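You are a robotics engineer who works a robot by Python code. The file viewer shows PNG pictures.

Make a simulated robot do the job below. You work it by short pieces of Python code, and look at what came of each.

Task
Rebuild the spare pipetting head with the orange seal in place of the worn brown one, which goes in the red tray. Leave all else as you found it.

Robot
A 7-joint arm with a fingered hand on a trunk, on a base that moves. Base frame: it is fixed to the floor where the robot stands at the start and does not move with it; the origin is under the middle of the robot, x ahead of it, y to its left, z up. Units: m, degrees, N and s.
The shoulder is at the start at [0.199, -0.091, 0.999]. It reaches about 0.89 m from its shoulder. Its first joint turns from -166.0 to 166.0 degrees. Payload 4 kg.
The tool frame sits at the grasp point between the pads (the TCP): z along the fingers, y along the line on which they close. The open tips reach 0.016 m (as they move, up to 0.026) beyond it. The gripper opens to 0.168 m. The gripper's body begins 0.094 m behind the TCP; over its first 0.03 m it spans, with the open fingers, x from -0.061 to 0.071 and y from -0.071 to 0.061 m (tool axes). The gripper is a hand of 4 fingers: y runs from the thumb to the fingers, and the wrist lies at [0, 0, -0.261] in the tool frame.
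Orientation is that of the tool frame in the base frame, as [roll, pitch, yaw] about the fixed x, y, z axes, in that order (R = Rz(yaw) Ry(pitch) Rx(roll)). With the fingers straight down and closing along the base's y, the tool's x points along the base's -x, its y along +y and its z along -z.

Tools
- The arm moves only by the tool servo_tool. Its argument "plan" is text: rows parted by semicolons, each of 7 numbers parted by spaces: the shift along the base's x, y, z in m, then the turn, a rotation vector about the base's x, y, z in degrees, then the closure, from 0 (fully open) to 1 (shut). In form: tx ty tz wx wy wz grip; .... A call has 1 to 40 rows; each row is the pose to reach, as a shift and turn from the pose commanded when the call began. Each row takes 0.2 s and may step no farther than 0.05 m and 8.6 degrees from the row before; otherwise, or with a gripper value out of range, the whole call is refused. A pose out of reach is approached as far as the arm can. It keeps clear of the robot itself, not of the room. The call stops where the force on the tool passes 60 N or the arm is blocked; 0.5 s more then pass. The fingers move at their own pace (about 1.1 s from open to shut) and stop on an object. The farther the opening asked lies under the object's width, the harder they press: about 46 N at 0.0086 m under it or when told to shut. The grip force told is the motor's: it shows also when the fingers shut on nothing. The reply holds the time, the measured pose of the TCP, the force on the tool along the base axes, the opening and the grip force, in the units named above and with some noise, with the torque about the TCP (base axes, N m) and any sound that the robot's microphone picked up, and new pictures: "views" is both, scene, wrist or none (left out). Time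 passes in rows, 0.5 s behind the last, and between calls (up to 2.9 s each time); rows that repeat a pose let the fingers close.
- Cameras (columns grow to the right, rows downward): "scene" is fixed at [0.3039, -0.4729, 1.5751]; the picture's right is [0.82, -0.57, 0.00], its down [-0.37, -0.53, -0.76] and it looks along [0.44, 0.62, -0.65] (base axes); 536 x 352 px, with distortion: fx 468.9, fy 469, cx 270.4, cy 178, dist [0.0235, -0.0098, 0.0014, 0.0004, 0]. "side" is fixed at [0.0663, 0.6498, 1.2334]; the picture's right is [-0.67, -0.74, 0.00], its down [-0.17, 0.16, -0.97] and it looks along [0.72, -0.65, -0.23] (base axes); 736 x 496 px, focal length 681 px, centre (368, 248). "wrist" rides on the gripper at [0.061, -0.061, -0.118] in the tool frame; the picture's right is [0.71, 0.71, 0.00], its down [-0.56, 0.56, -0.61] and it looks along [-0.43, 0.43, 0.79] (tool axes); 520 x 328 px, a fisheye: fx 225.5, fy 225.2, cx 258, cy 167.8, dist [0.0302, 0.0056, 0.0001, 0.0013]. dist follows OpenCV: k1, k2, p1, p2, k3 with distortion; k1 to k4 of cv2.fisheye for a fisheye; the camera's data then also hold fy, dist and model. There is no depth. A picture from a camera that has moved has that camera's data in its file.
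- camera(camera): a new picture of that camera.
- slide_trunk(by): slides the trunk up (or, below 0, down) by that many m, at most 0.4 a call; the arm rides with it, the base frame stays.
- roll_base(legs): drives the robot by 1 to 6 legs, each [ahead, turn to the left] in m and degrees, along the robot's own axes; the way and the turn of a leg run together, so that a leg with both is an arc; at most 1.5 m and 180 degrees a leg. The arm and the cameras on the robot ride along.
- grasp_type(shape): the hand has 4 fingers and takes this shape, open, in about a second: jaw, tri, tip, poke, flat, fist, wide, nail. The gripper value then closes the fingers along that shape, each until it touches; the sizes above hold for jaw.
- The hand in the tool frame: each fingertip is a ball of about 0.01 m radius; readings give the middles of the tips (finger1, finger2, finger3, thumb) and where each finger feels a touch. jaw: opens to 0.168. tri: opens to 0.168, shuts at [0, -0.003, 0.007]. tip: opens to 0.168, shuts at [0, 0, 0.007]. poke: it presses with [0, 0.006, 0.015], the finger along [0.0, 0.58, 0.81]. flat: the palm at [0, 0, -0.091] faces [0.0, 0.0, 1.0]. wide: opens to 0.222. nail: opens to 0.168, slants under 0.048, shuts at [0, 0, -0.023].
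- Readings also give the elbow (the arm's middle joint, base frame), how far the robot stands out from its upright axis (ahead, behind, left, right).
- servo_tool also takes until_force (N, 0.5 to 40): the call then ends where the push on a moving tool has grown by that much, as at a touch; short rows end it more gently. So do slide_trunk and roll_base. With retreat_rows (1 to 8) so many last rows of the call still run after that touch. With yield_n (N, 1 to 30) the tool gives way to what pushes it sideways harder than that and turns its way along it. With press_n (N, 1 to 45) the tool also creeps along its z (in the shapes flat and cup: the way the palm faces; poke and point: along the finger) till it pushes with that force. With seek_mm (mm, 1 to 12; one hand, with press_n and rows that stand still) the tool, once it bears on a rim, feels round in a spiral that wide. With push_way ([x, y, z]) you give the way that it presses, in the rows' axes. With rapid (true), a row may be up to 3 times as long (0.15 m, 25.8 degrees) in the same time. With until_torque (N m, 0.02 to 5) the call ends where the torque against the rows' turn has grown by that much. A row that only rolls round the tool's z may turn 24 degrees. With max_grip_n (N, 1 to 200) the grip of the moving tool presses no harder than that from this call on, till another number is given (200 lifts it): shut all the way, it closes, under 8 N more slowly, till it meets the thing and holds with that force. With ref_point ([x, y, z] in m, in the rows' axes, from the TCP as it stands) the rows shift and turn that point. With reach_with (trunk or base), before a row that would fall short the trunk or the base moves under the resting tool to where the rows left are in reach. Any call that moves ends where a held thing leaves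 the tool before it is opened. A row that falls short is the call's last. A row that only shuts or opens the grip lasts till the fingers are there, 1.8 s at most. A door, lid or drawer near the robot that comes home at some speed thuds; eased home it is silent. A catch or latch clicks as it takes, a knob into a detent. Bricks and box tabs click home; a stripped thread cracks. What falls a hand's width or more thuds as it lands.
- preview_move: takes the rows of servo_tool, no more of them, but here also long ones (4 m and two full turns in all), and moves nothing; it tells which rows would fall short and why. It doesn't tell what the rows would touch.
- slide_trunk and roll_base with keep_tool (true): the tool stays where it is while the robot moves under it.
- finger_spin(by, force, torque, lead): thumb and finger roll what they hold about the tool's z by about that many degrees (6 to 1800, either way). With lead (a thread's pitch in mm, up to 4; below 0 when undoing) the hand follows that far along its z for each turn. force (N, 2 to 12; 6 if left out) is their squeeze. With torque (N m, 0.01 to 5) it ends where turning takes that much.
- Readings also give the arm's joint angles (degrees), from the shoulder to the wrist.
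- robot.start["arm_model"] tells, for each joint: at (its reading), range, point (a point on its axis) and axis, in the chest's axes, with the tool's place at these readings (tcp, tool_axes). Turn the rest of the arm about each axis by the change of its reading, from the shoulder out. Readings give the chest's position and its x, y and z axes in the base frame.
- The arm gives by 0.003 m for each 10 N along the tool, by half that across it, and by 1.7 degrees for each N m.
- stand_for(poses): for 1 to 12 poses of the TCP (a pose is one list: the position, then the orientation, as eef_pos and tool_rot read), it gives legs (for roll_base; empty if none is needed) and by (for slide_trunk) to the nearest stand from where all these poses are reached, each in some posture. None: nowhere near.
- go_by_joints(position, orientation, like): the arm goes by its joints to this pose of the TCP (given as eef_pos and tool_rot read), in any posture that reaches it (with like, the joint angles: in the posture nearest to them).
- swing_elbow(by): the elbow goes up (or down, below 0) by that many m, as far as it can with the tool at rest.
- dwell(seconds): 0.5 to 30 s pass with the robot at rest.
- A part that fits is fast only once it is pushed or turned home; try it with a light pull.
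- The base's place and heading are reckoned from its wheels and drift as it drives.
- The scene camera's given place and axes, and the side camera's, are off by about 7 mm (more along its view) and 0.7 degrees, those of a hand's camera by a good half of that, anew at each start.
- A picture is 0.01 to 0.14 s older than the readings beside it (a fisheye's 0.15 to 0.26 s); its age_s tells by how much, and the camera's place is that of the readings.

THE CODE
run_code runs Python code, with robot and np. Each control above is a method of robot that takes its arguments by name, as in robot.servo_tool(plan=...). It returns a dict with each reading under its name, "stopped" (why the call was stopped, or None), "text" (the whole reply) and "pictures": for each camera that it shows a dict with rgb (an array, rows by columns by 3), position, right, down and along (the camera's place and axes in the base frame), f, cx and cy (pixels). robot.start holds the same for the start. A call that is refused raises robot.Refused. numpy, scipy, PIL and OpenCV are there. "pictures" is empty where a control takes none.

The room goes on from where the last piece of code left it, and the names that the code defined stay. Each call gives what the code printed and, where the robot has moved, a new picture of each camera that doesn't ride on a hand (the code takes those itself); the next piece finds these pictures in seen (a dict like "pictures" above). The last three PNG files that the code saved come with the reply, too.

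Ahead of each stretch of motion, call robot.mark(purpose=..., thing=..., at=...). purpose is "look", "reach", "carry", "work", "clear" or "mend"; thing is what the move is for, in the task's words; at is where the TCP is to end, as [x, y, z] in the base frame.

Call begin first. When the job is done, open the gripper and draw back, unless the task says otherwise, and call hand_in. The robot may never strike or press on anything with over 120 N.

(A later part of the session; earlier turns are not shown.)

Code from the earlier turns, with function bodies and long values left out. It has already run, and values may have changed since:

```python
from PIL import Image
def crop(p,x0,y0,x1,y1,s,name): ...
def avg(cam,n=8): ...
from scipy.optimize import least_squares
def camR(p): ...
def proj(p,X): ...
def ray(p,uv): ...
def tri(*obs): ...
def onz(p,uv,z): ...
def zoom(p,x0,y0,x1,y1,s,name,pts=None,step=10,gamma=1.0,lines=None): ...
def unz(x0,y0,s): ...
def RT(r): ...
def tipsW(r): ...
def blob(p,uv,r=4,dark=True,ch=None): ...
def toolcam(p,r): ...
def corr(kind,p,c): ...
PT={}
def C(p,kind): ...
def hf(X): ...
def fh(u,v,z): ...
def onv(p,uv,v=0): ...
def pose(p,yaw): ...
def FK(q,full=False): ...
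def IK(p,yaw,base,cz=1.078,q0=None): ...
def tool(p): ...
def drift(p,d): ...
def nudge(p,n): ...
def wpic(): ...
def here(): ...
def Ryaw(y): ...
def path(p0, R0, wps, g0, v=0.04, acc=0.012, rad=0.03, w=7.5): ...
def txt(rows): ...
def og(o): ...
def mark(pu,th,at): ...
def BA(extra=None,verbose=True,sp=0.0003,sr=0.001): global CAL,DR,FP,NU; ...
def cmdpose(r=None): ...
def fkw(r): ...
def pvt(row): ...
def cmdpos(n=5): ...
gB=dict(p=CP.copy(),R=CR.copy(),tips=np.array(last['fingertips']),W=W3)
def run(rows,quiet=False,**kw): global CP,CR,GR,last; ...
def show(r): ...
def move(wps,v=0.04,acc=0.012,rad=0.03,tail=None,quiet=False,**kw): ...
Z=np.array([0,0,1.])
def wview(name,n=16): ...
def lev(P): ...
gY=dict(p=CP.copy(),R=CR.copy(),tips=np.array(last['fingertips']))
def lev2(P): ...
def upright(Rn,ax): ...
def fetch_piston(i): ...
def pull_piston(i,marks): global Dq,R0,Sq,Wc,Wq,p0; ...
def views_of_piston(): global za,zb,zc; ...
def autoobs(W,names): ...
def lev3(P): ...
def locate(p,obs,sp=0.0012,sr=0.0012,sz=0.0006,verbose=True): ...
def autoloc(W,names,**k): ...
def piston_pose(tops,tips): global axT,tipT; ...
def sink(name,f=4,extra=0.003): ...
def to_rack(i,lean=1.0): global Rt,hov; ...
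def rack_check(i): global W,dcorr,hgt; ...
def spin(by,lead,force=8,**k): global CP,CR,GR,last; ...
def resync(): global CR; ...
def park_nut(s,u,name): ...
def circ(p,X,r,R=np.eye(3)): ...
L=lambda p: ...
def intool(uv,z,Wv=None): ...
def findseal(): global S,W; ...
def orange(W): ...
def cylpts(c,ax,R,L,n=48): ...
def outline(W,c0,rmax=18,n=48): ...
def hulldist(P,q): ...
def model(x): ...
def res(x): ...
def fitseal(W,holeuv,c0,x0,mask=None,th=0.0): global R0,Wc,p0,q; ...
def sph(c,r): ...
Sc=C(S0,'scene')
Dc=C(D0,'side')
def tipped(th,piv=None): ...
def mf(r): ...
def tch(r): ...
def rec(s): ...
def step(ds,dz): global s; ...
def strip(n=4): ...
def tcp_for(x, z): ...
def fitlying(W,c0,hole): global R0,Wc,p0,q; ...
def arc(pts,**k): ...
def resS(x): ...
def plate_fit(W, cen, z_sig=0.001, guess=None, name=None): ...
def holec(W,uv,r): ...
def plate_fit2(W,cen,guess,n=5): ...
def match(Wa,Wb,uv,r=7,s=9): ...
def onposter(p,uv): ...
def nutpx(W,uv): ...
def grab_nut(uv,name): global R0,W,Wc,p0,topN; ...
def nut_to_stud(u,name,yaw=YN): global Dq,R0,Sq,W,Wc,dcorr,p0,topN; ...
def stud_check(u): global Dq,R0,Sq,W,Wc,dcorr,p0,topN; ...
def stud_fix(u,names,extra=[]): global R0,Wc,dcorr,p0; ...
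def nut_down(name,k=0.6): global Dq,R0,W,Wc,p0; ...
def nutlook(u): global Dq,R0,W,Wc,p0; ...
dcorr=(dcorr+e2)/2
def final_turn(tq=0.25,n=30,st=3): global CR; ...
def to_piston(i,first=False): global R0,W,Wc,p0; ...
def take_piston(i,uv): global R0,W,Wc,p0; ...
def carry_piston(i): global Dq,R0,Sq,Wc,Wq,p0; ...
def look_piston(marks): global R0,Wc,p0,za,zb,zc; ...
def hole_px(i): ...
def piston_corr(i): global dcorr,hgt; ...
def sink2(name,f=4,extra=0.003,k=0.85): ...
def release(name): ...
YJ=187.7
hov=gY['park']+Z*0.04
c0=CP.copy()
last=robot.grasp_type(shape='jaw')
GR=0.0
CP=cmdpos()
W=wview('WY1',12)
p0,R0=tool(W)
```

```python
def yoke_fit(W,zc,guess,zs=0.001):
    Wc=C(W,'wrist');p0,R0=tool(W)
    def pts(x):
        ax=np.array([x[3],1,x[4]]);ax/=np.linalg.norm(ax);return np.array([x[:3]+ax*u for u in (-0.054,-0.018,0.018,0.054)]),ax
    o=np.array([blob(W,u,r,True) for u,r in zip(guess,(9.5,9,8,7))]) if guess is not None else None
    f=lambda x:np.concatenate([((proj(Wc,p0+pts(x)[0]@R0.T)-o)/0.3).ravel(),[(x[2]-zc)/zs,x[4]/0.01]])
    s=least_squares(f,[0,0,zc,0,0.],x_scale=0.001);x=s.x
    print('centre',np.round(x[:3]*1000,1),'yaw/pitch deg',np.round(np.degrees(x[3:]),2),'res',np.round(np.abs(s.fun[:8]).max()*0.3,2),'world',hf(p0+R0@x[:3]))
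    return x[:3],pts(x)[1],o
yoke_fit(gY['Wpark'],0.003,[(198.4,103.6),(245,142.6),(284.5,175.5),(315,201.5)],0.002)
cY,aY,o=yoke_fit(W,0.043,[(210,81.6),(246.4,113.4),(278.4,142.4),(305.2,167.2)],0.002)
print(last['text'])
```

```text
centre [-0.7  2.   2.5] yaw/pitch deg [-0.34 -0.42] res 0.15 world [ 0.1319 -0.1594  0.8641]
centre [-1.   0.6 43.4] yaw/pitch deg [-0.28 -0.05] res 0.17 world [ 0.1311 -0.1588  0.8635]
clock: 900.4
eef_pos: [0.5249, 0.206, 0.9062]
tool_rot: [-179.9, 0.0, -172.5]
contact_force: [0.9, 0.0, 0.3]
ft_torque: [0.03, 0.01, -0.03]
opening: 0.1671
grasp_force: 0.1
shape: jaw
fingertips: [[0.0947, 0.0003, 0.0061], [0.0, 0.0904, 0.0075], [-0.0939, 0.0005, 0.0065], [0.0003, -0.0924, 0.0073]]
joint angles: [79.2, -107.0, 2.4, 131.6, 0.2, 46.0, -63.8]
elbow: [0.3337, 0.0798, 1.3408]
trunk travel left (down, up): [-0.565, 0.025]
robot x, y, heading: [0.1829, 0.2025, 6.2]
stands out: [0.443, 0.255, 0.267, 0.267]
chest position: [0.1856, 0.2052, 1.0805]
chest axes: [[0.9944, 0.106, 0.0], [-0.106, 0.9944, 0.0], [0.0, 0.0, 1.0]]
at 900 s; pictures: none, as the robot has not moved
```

```python
tgt=CP+(R0@cY)*[1,1,0]*0.6;tgt[2]=0.8678
mark('reach','black bar',tgt)
move([(tgt+Z*0.012,None,og(0.158)),(tgt,None,None,0.004)],v=0.012,rad=0.003,until_force=4)
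run([[0,0,-0.0005,0,0,0,og(0.010)]]*8,max_grip_n=15)
```

```text
CMD [0.5258 0.2052 0.8678] uvz [ 0.1306 -0.1583  0.8678] cam [0.5242 0.2053 0.8675] | clock: 902.6 | eef_pos: [0.525, 0.2058, 0.8679] | tool_rot: [-179.9, 0.0, -172.5] | contact_force: [-0.3, -0.3, -0.2] | ft_torque: [0.01, 0.02, 0.02] | opening: 0.1588 | grasp_force: 0.0 | fingertips: [[0.0873, 0.0005, 0.0062], [0.0001, 0.0889, 0.0065], [-0.0892, 0.0001, 0.0063], [-0.0002, -0.089, 0.0069]] | joint angles: [78.3, -106.0, 8.4, 134.4, 0.1, 37.3, -63.8] | joints allow a turn about the tool's z of: [240.0, -110.0] | chest position: [0.1856, 0.2052, 1.0805]
CMD [0.5258 0.2052 0.8673] uvz [ 0.1306 -0.1583  0.8673] cam [0.5252 0.206  0.8667] | clock: 905.1 | eef_pos: [0.5261, 0.2062, 0.8662] | tool_rot: [-179.9, 0.1, -172.5] | contact_force: [1.2, 0.7, 1.5] | mean force: [-0.1, 0.08, 1.82] | ft_torque: [-0.03, 0.07, 0.0] | opening: 0.1049 | grasp_force: 14.8 | fingertips: [[0.0451, 0.0003, 0.0049], [0.0005, 0.0728, 0.0069], [-0.017, -0.0003, 0.004], [-0.0003, -0.0769, 0.0073]] | touch: [-, [0.0011, 0.0653, 0.0069], [-0.0097, -0.0006, 0.0038], [0.0, -0.0683, 0.005]] | joint angles: [78.3, -105.9, 8.5, 134.4, 0.2, 37.1, -63.8] | joints allow a turn about the tool's z of: [240.0, -110.0] | chest position: [0.1857, 0.2052, 1.0805]
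at 905 s; pictures: scene, side
```

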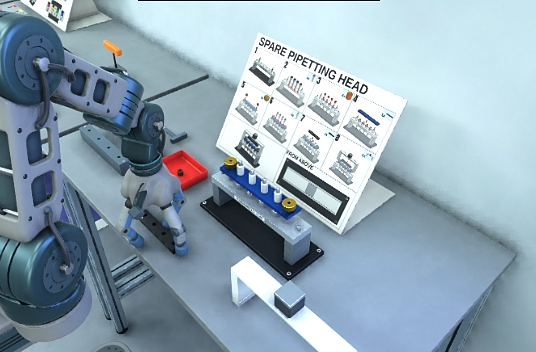

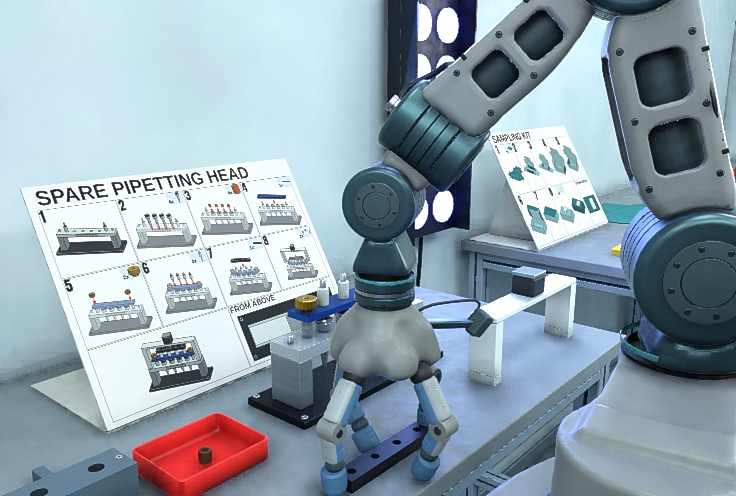

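```python
for k in range(3):
    last=robot.dwell(seconds=0.8);print(last['fingertips'],tch(last))
    if not tch(last).startswith('[-,'): break
W=wview('WY2',12);Wc=C(W,'wrist');p0,R0=tool(W)
zoom(W,0,0,520,328,2.5,'a.png',step=20,gamma=0.8)
```

```text
[[0.0296, 0.0007, 0.002], [0.0005, 0.0728, 0.0069], [-0.0162, 0.0003, 0.0033], [0.0004, -0.0751, 0.0064]] [-, [0.0001, 0.0659, 0.0067], [-0.0085, 0.0002, 0.0039], [0.0, -0.0677, 0.0057]]
[[0.0296, 0.0007, 0.002], [0.0005, 0.0728, 0.0069], [-0.0162, 0.0003, 0.0033], [0.0004, -0.0751, 0.0064]] [-, [-0.0001, 0.0663, 0.0069], [-0.0097, 0.0005, 0.0039], [0.0001, -0.0685, 0.005]]
[[0.0296, 0.0007, 0.002], [0.0005, 0.0728, 0.0069], [-0.0162, 0.0005, 0.0048], [0.0004, -0.0751, 0.0064]] [-, [0.0005, 0.0657, 0.0065], [-0.0089, -0.0003, 0.0043], [-0.0004, -0.0679, 0.0053]]
at 908 s; pictures: scene, side, a.png
```

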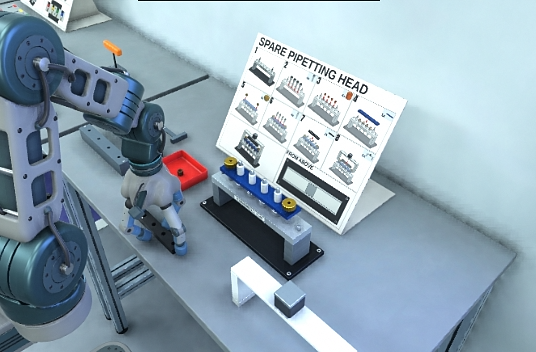

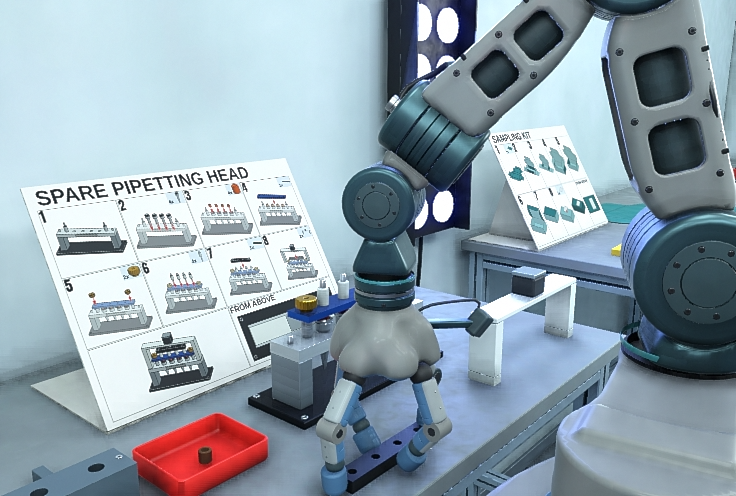

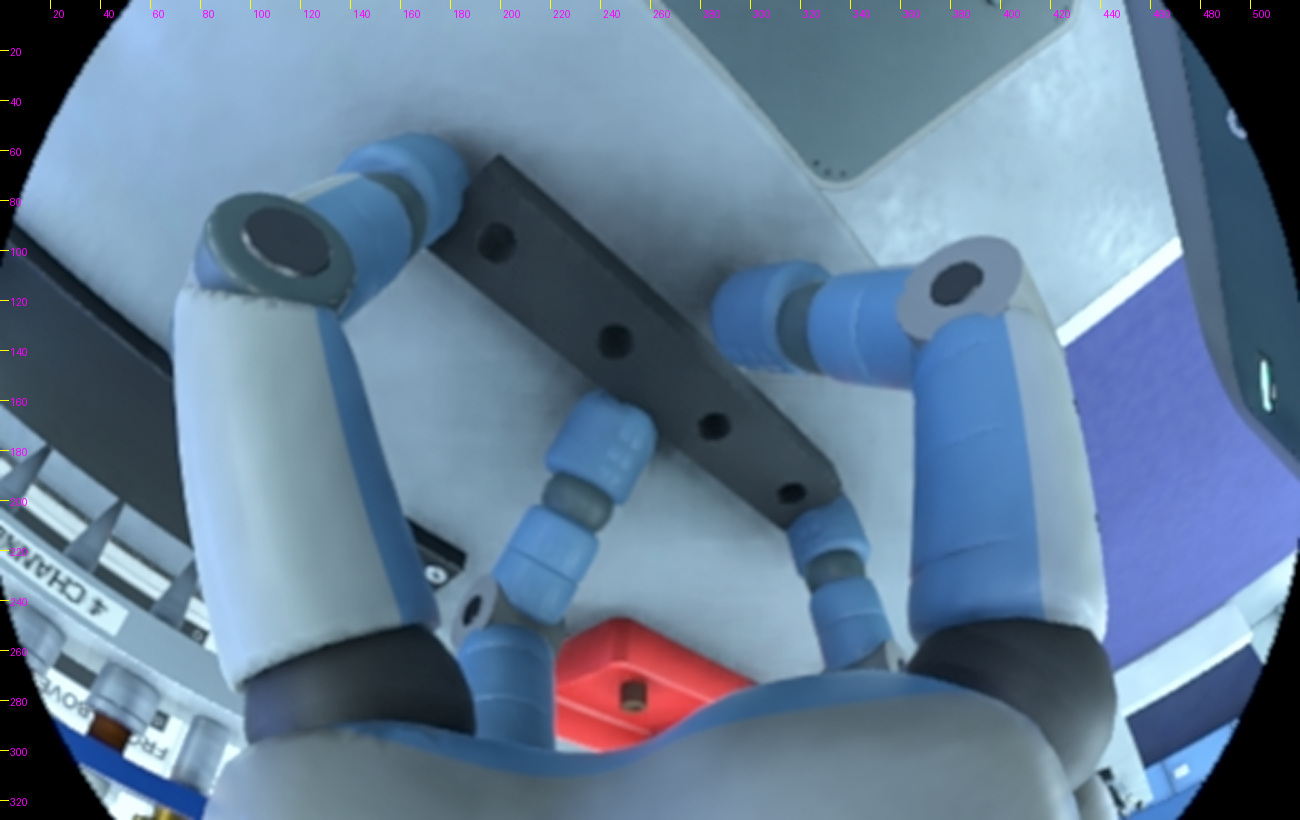

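```python
import inspect
print(CP, GR)
print(gY.keys(), gB.keys())
W=wview('WY3',3)
```

```text
[0.52575 0.20525 0.8673 ] 0.9404761904761905
dict_keys(['p', 'R', 'tips', 'W', 'Wup', 'park', 'Wpark']) dict_keys(['p', 'R', 'tips', 'W', 'park', 'Wpark'])
at 908 s; pictures: none, as the robot has not moved
```

```python
print(last['text'])
print(gY['p'],gY['park'],gY['tips'],gY['R'])
print(gB['p'],gB['park'],gB['tips'],gB['R'])
ims=[W['rgb'],gY['Wup']['rgb'],gY['W']['rgb'],gY['Wpark']['rgb']]
Image.fromarray(np.vstack([np.hstack(ims[:2]),np.hstack(ims[2:])])).resize((1560,984),Image.BICUBIC).save('a.png')
s=avg('scene',3);d=avg('side',3)
Image.fromarray(s['rgb']).resize((1340,880),Image.BICUBIC).save('b.png')
Image.fromarray(d['rgb']).resize((1472,992),Image.BICUBIC).save('c.png')
```

```text
clock: 907.5
eef_pos: [0.526, 0.2062, 0.8661]
tool_rot: [180.0, 0.0, -172.5]
contact_force: [-0.5, 0.1, -0.9]
mean force: [0.11, -0.12, 0.27]
ft_torque: [0.06, -0.01, 0.01]
opening: 0.0993
grasp_force: 15.0
shape: jaw
fingertips: [[0.0296, 0.0007, 0.002], [0.0005, 0.0728, 0.0069], [-0.0162, 0.0005, 0.0048], [0.0004, -0.0751, 0.0064]]
touch: [-, [0.0005, 0.0657, 0.0065], [-0.0089, -0.0003, 0.0043], [-0.0004, -0.0679, 0.0053]]
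joint angles: [78.3, -105.8, 8.6, 134.3, 0.0, 37.1, -63.8]
elbow: [0.356, 0.0956, 1.3338]
trunk travel left (down, up): [-0.565, 0.025]
robot x, y, heading: [0.1829, 0.2025, 6.2]
stands out: [0.408, 0.255, 0.267, 0.267]
chest position: [0.1856, 0.2052, 1.0805]
chest axes: [[0.9944, 0.106, 0.0], [-0.106, 0.9944, 0.0], [0.0, 0.0, 1.0]]
[0.6986 0.0963 1.007 ] [0.52525 0.205   0.8672 ] [[ 0.0185  0.0007  0.0055]
 [-0.0003  0.074   0.0077]
 [-0.0188 -0.0002  0.0048]
 [-0.0003 -0.0732  0.006 ]] [[-0.99178318 -0.12793015 -0.        ]
 [-0.12793015  0.99178318  0.        ]
 [ 0.          0.         -1.        ]]
[0.69905 0.0974  1.0514 ] [ 0.59295 -0.1392   0.9658 ] [[ 0.0236  0.      0.0042]
 [-0.0002  0.0237  0.0039]
 [-0.0247 -0.0004  0.0045]
 [ 0.0003 -0.0258  0.0043]] [[-0.99178318 -0.12793015 -0.        ]
 [-0.12793015  0.99178318  0.        ]
 [ 0.          0.         -1.        ]]
at 908 s; pictures: a.png, b.png, c.png
```

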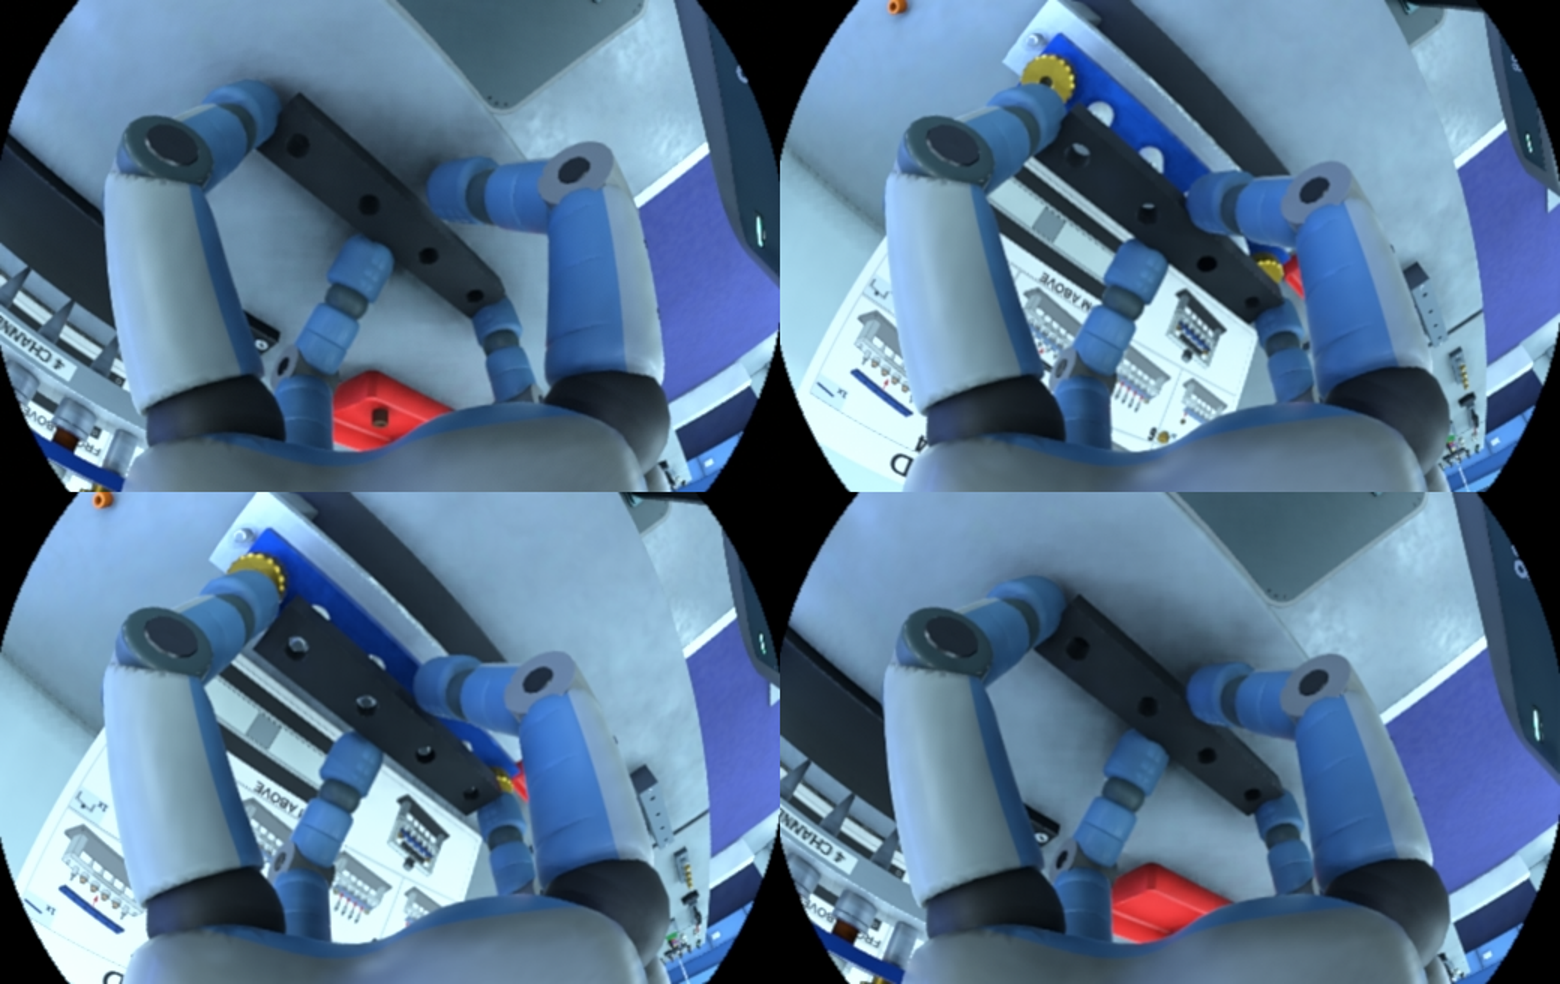

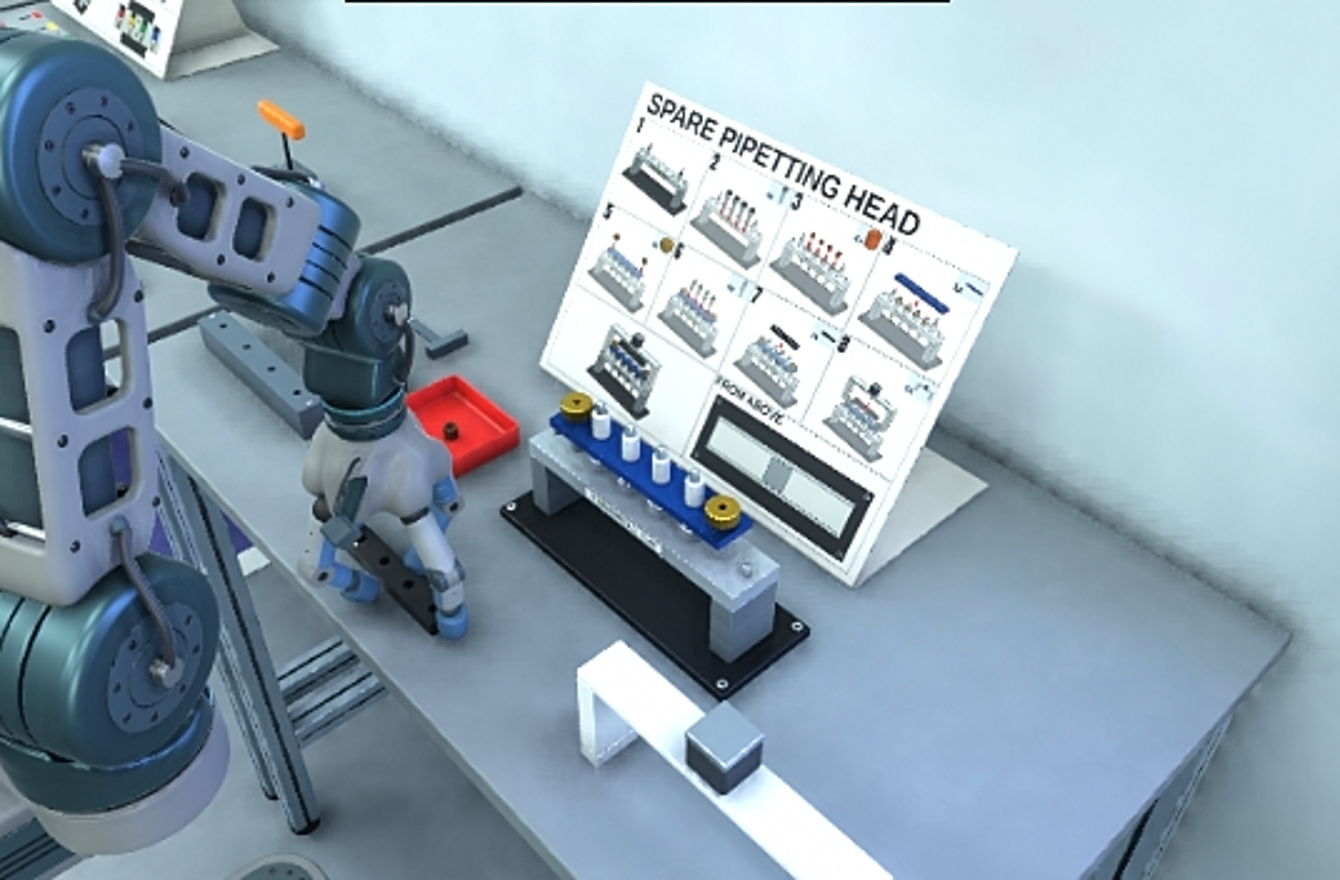

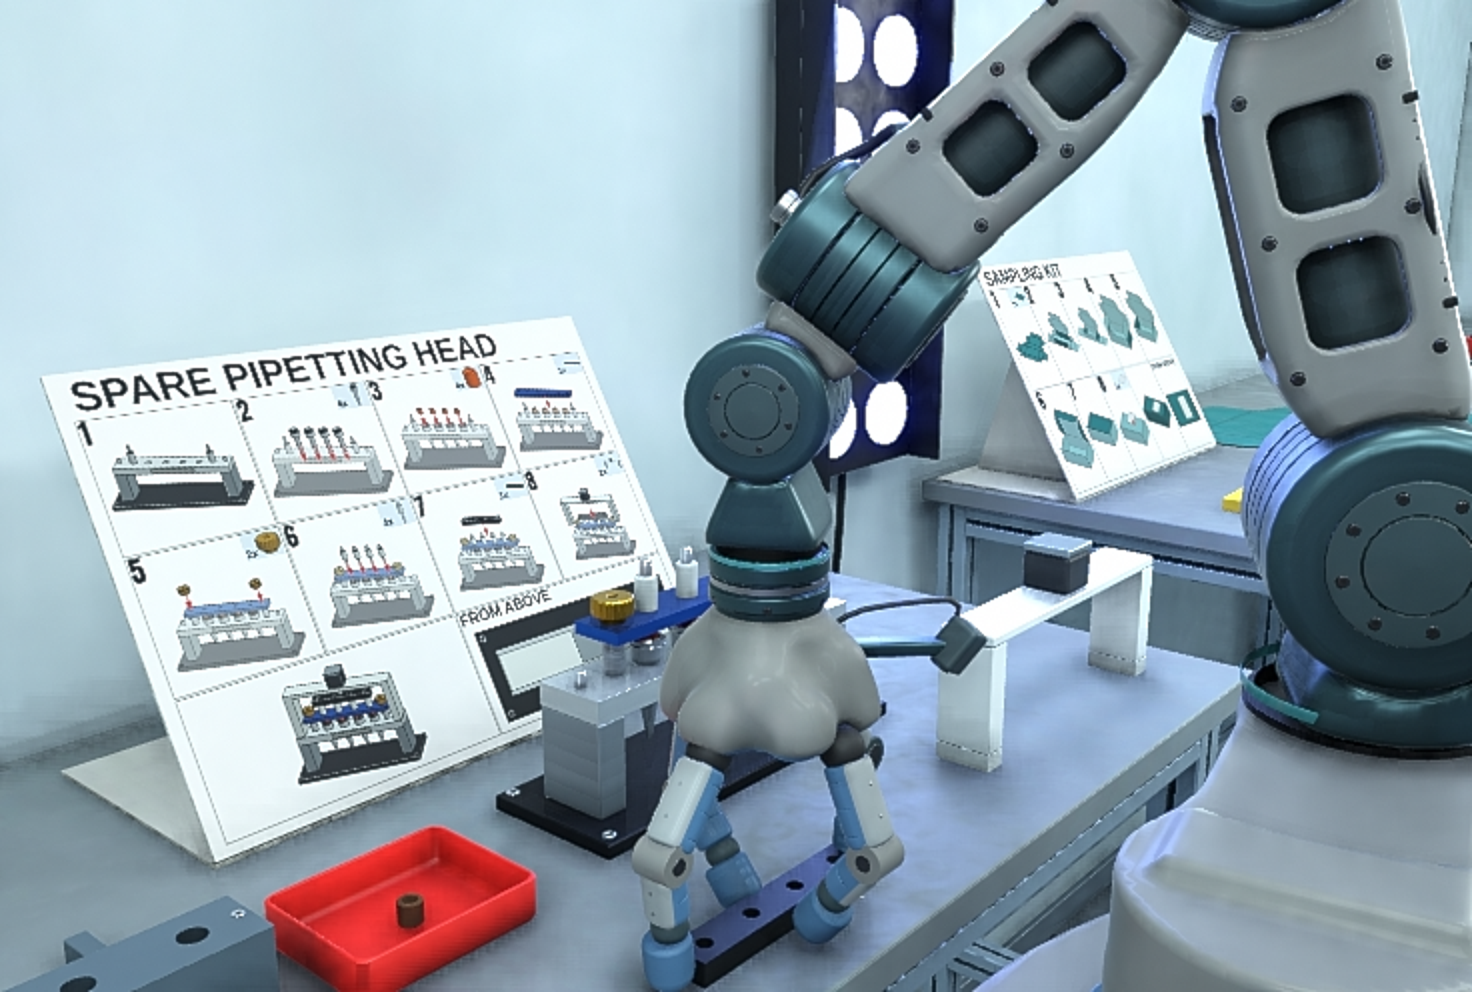

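```python
mark('carry','black bar (yoke)',fh(0,0,1.05))
r=run([[0,0,z,0,0,0,GR] for z in (0.001,0.003,0.006,0.010,0.015)])
print(r['text'])
W=wview('WY4',6)
ims=[W['rgb'],gY['Wup']['rgb']]
Image.fromarray(np.hstack(ims)).resize((1560,492),Image.BICUBIC).save('a.png')
```

```text
CMD [0.5258 0.2052 0.8823] uvz [ 0.1306 -0.1583  0.8823] cam [0.5249 0.2041 0.8814] | clock: 909.0 | eef_pos: [0.526, 0.2063, 0.8823] | tool_rot: [-179.9, 0.1, -172.5] | contact_force: [-0.4, -0.2, -1.1] | ft_torque: [-0.04, -0.04, -0.01] | opening: 0.0988 | grasp_force: 16.0 | fingertips: [[0.0296, 0.0007, 0.002], [0.0005, 0.0728, 0.0069], [-0.0162, 0.0005, 0.0048], [0.0004, -0.0751, 0.0064]] | touch: [-, [0.0008, 0.0659, 0.0071], [-0.0088, -0.0004, 0.0048], [-0.0009, -0.0679, 0.005]] | joint angles: [78.1, -105.8, 5.8, 133.8, 0.2, 40.4, -63.8] | joints allow a turn about the tool's z of: [240.0, -110.0] | chest position: [0.1857, 0.2052, 1.0805]
clock: 909.0
eef_pos: [0.526, 0.2063, 0.8823]
tool_rot: [-179.9, 0.1, -172.5]
contact_force: [-0.4, -0.2, -1.1]
ft_torque: [-0.04, -0.04, -0.01]
opening: 0.0988
grasp_force: 16.0
shape: jaw
fingertips: [[0.0296, 0.0007, 0.002], [0.0005, 0.0728, 0.0069], [-0.0162, 0.0005, 0.0048], [0.0004, -0.0751, 0.0064]]
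touch: [-, [0.0008, 0.0659, 0.0071], [-0.0088, -0.0004, 0.0048], [-0.0009, -0.0679, 0.005]]
joint angles: [78.1, -105.8, 5.8, 133.8, 0.2, 40.4, -63.8]
elbow: [0.3513, 0.0876, 1.3383]
joints allow a turn about the tool's z of: [240.0, -110.0]
trunk travel left (down, up): [-0.565, 0.025]
robot x, y, heading: [0.1829, 0.2025, 6.2]
stands out: [0.407, 0.255, 0.267, 0.267]
chest position: [0.1857, 0.2052, 1.0805]
chest axes: [[0.9944, 0.106, -0.0001], [-0.106, 0.9944, 0.0], [0.0001, 0.0, 1.0]]
at 909 s; pictures: scene, side, a.png
```

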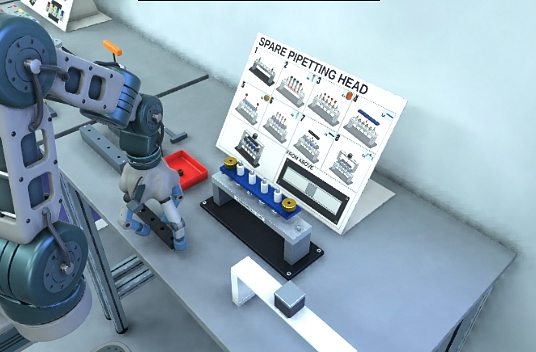

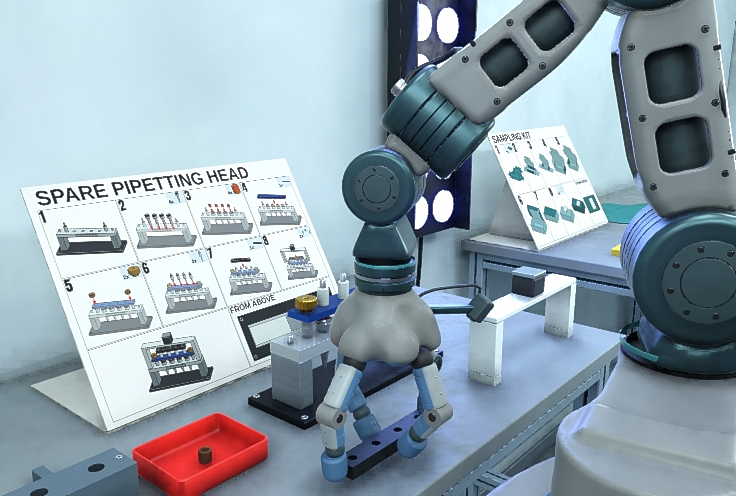

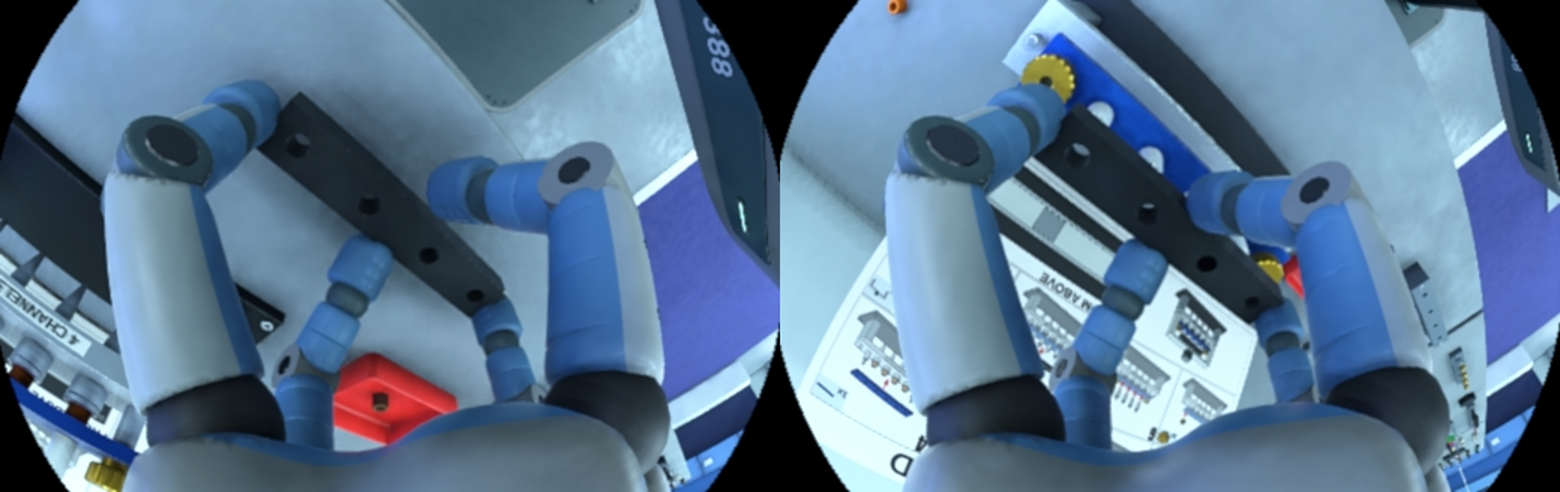

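```python
cY,aY,oY=yoke_fit(W,0.003,[(198.4,96.8),(246,136.4),(285.6,170.4),(316.4,197.2)])
print(oY)
zoom(W,150,45,350,230,6,'a.png',gamma=0.6)
d=avg('side',8);zoom(d,305,395,445,495,9,'b.png',gamma=0.7)
s=avg('scene',8);zoom(s,115,185,205,265,12,'c.png',gamma=0.7)
```

```text
centre [ 2.2 -0.5  2.9] yaw/pitch deg [0.67 0.24] res 0.74 world [ 0.1301 -0.1608  0.8791]
[[196.36094323  98.89644938]
 [245.78295273 136.85103558]
 [285.30382999 169.70052935]
 [316.35659445 196.68536678]]
at 909 s; pictures: a.png, b.png, c.png
```

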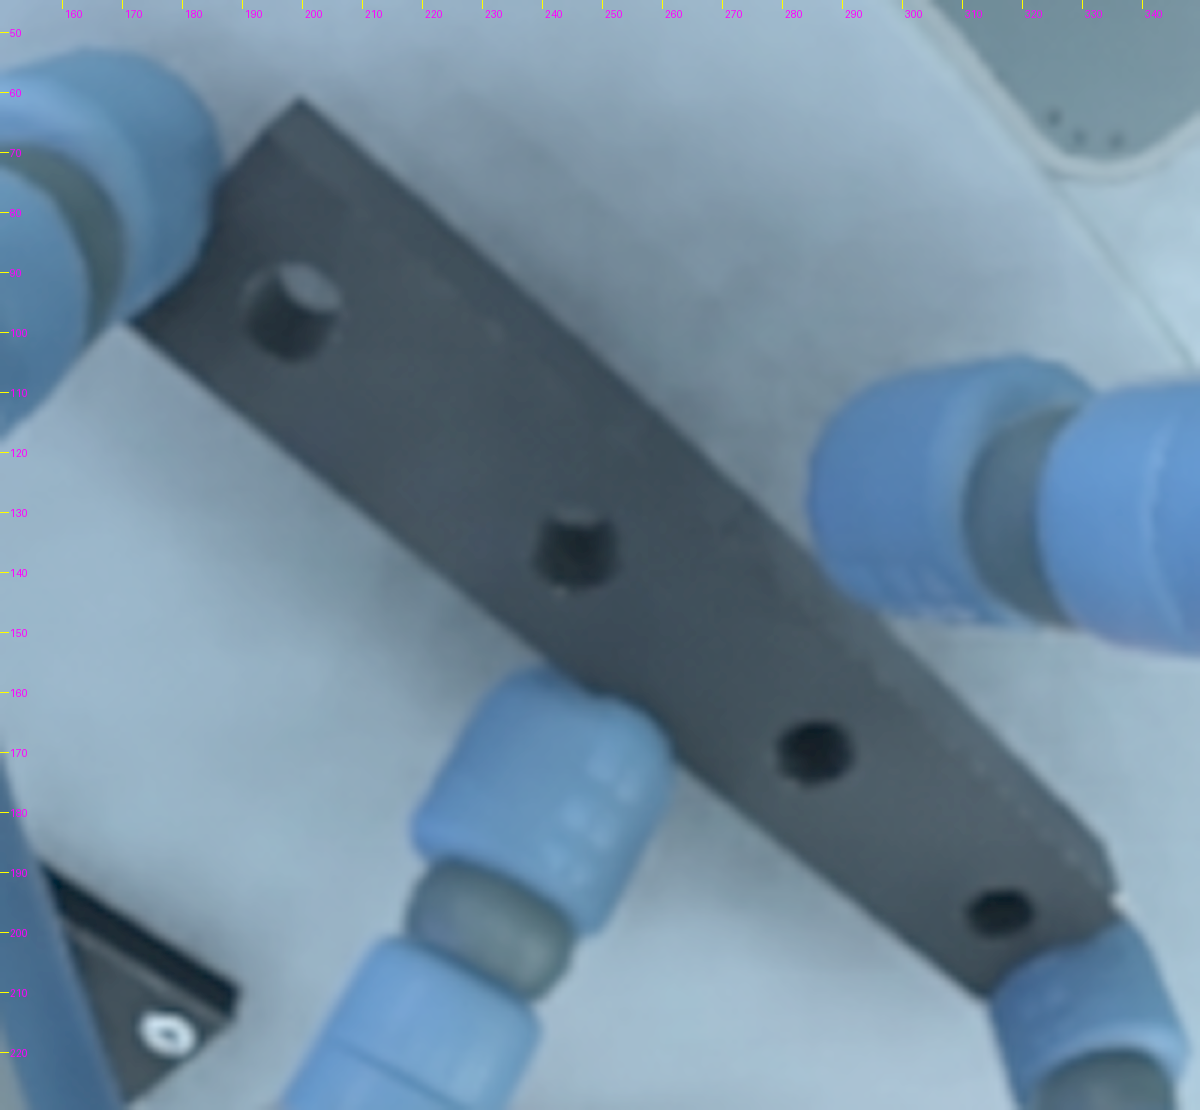

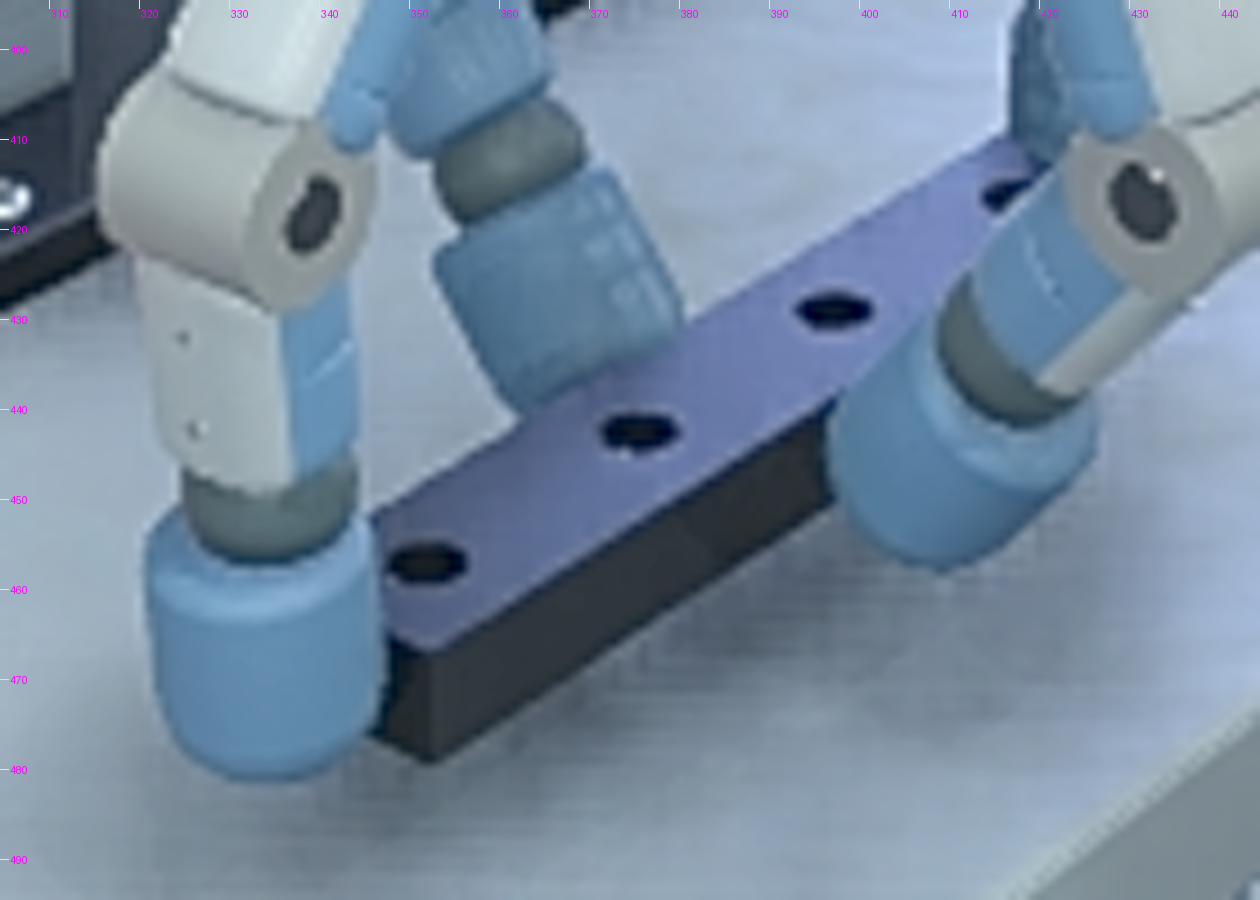

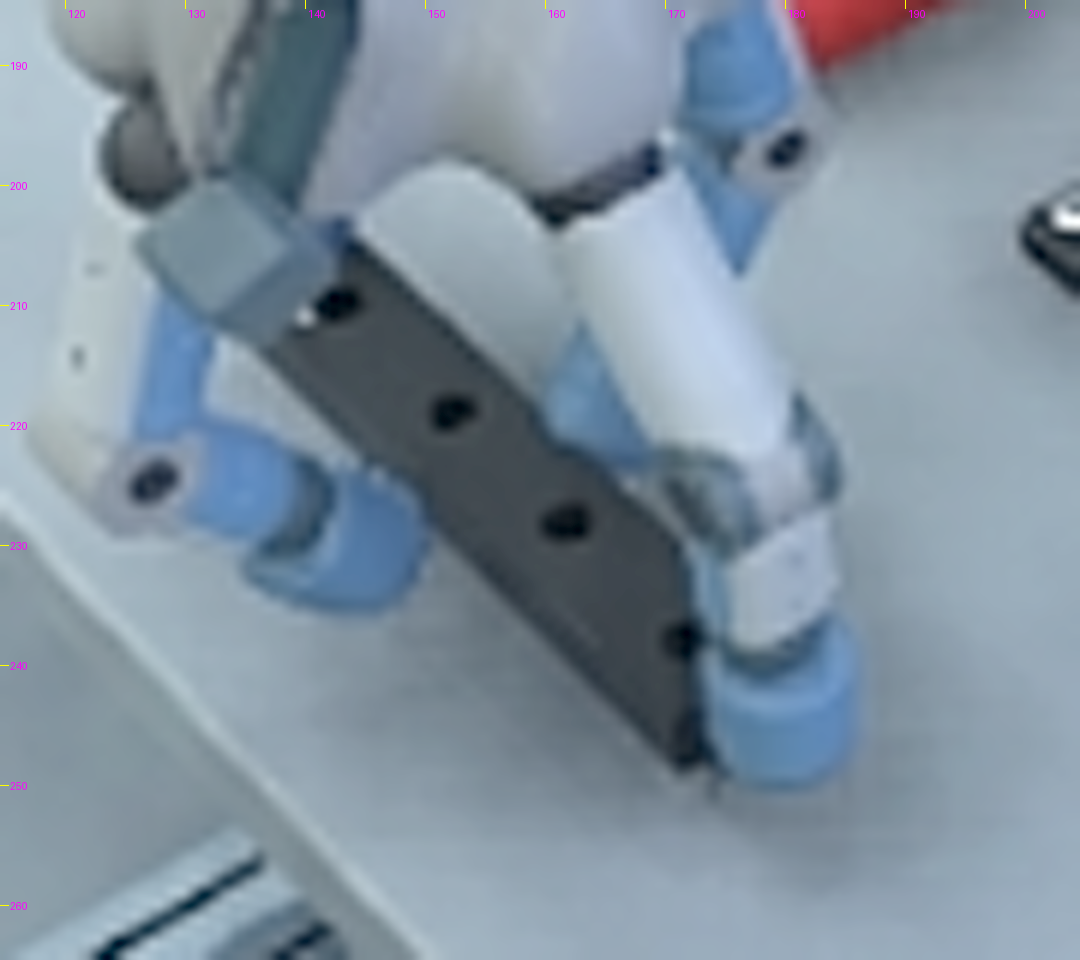

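```python
Wc=C(W,'wrist');p0,R0=tool(W)
sd=[(352,457),(375.5,442.3),(397.2,429),(417,416.2)];sc=[(142.8,209.6),(152.3,218.8),(161.7,228),(171.3,237.7)];wr=[(316.4,196.8),(285.4,169.9),(245.8,136.0),(198.3,96.4)]
for a,b,c in zip(sd,sc,wr):
    X,e=tri((Dc,a),(Sc,b));X2,e2=tri((Dc,a),(Sc,b),(Wc,c))
    print(hf(X),e,np.round(R0.T@(X-p0)*1000,1),'|',np.round(R0.T@(X2-p0)*1000,1),e2, '| wrist on z', np.round(R0.T@(onz(Wc,c,p0[2]-0.003)-p0)*1000,1))
X=onz(Dc,(352.7,466.5),p0[2]-0.003);print(proj(Dc,X-np.array([0,0,0.0135])))
print({k:hf(v) for k,v in PT.items() if k.startswith('ph')})
zoom(d,295,260,365,325,16,'a.png');zoom(s,215,145,315,225,12,'b.png')
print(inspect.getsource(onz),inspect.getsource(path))
```

```text
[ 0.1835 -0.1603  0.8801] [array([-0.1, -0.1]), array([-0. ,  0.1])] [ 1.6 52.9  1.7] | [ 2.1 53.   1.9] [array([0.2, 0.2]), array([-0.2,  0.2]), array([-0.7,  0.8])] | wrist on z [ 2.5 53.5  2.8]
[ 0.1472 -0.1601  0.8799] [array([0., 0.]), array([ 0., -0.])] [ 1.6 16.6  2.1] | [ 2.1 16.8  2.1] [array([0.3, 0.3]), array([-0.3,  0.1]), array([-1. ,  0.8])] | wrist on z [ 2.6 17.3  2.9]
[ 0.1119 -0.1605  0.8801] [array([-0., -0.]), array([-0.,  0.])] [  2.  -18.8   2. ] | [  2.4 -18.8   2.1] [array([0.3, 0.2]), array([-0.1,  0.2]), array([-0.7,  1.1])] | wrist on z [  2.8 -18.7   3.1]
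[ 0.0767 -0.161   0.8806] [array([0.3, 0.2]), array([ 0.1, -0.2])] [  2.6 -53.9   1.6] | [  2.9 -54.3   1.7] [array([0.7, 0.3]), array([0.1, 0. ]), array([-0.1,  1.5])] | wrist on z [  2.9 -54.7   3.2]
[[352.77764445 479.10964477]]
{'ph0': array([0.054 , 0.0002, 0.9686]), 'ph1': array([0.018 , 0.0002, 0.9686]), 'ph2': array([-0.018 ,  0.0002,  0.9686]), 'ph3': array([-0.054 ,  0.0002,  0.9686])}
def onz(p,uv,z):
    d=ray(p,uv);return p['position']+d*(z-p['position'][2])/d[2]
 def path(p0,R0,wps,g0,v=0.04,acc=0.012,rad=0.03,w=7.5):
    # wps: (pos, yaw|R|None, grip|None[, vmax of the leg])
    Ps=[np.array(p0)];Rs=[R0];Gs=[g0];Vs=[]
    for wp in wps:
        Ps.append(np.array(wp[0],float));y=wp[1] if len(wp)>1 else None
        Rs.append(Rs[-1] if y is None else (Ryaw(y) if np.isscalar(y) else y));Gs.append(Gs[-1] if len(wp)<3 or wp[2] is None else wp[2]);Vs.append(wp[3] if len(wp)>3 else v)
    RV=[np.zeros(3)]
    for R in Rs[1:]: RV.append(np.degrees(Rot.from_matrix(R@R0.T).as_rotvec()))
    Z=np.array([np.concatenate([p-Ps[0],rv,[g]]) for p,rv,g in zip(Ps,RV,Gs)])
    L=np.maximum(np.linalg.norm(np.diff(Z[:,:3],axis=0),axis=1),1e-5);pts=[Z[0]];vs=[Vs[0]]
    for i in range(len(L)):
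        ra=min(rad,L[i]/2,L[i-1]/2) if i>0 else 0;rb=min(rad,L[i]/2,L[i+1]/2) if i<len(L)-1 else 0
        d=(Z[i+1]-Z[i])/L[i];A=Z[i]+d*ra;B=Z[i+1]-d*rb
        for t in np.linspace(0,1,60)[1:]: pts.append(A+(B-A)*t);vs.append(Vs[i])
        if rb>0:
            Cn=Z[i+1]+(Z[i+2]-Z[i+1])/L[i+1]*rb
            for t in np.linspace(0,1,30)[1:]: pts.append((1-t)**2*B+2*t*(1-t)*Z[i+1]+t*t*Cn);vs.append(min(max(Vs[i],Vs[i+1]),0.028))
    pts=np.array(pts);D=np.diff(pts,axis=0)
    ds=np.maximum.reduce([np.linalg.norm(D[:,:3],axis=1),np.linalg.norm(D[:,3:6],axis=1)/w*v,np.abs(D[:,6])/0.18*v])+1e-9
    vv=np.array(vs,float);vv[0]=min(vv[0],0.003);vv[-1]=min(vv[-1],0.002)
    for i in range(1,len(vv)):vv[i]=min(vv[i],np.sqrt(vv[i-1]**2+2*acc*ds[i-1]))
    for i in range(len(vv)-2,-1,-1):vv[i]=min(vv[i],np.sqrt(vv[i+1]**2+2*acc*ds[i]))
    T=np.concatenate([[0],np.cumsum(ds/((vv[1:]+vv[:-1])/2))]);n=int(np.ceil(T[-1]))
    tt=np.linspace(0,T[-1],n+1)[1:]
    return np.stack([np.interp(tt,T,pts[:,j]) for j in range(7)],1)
at 909 s; pictures: a.png, b.png
```

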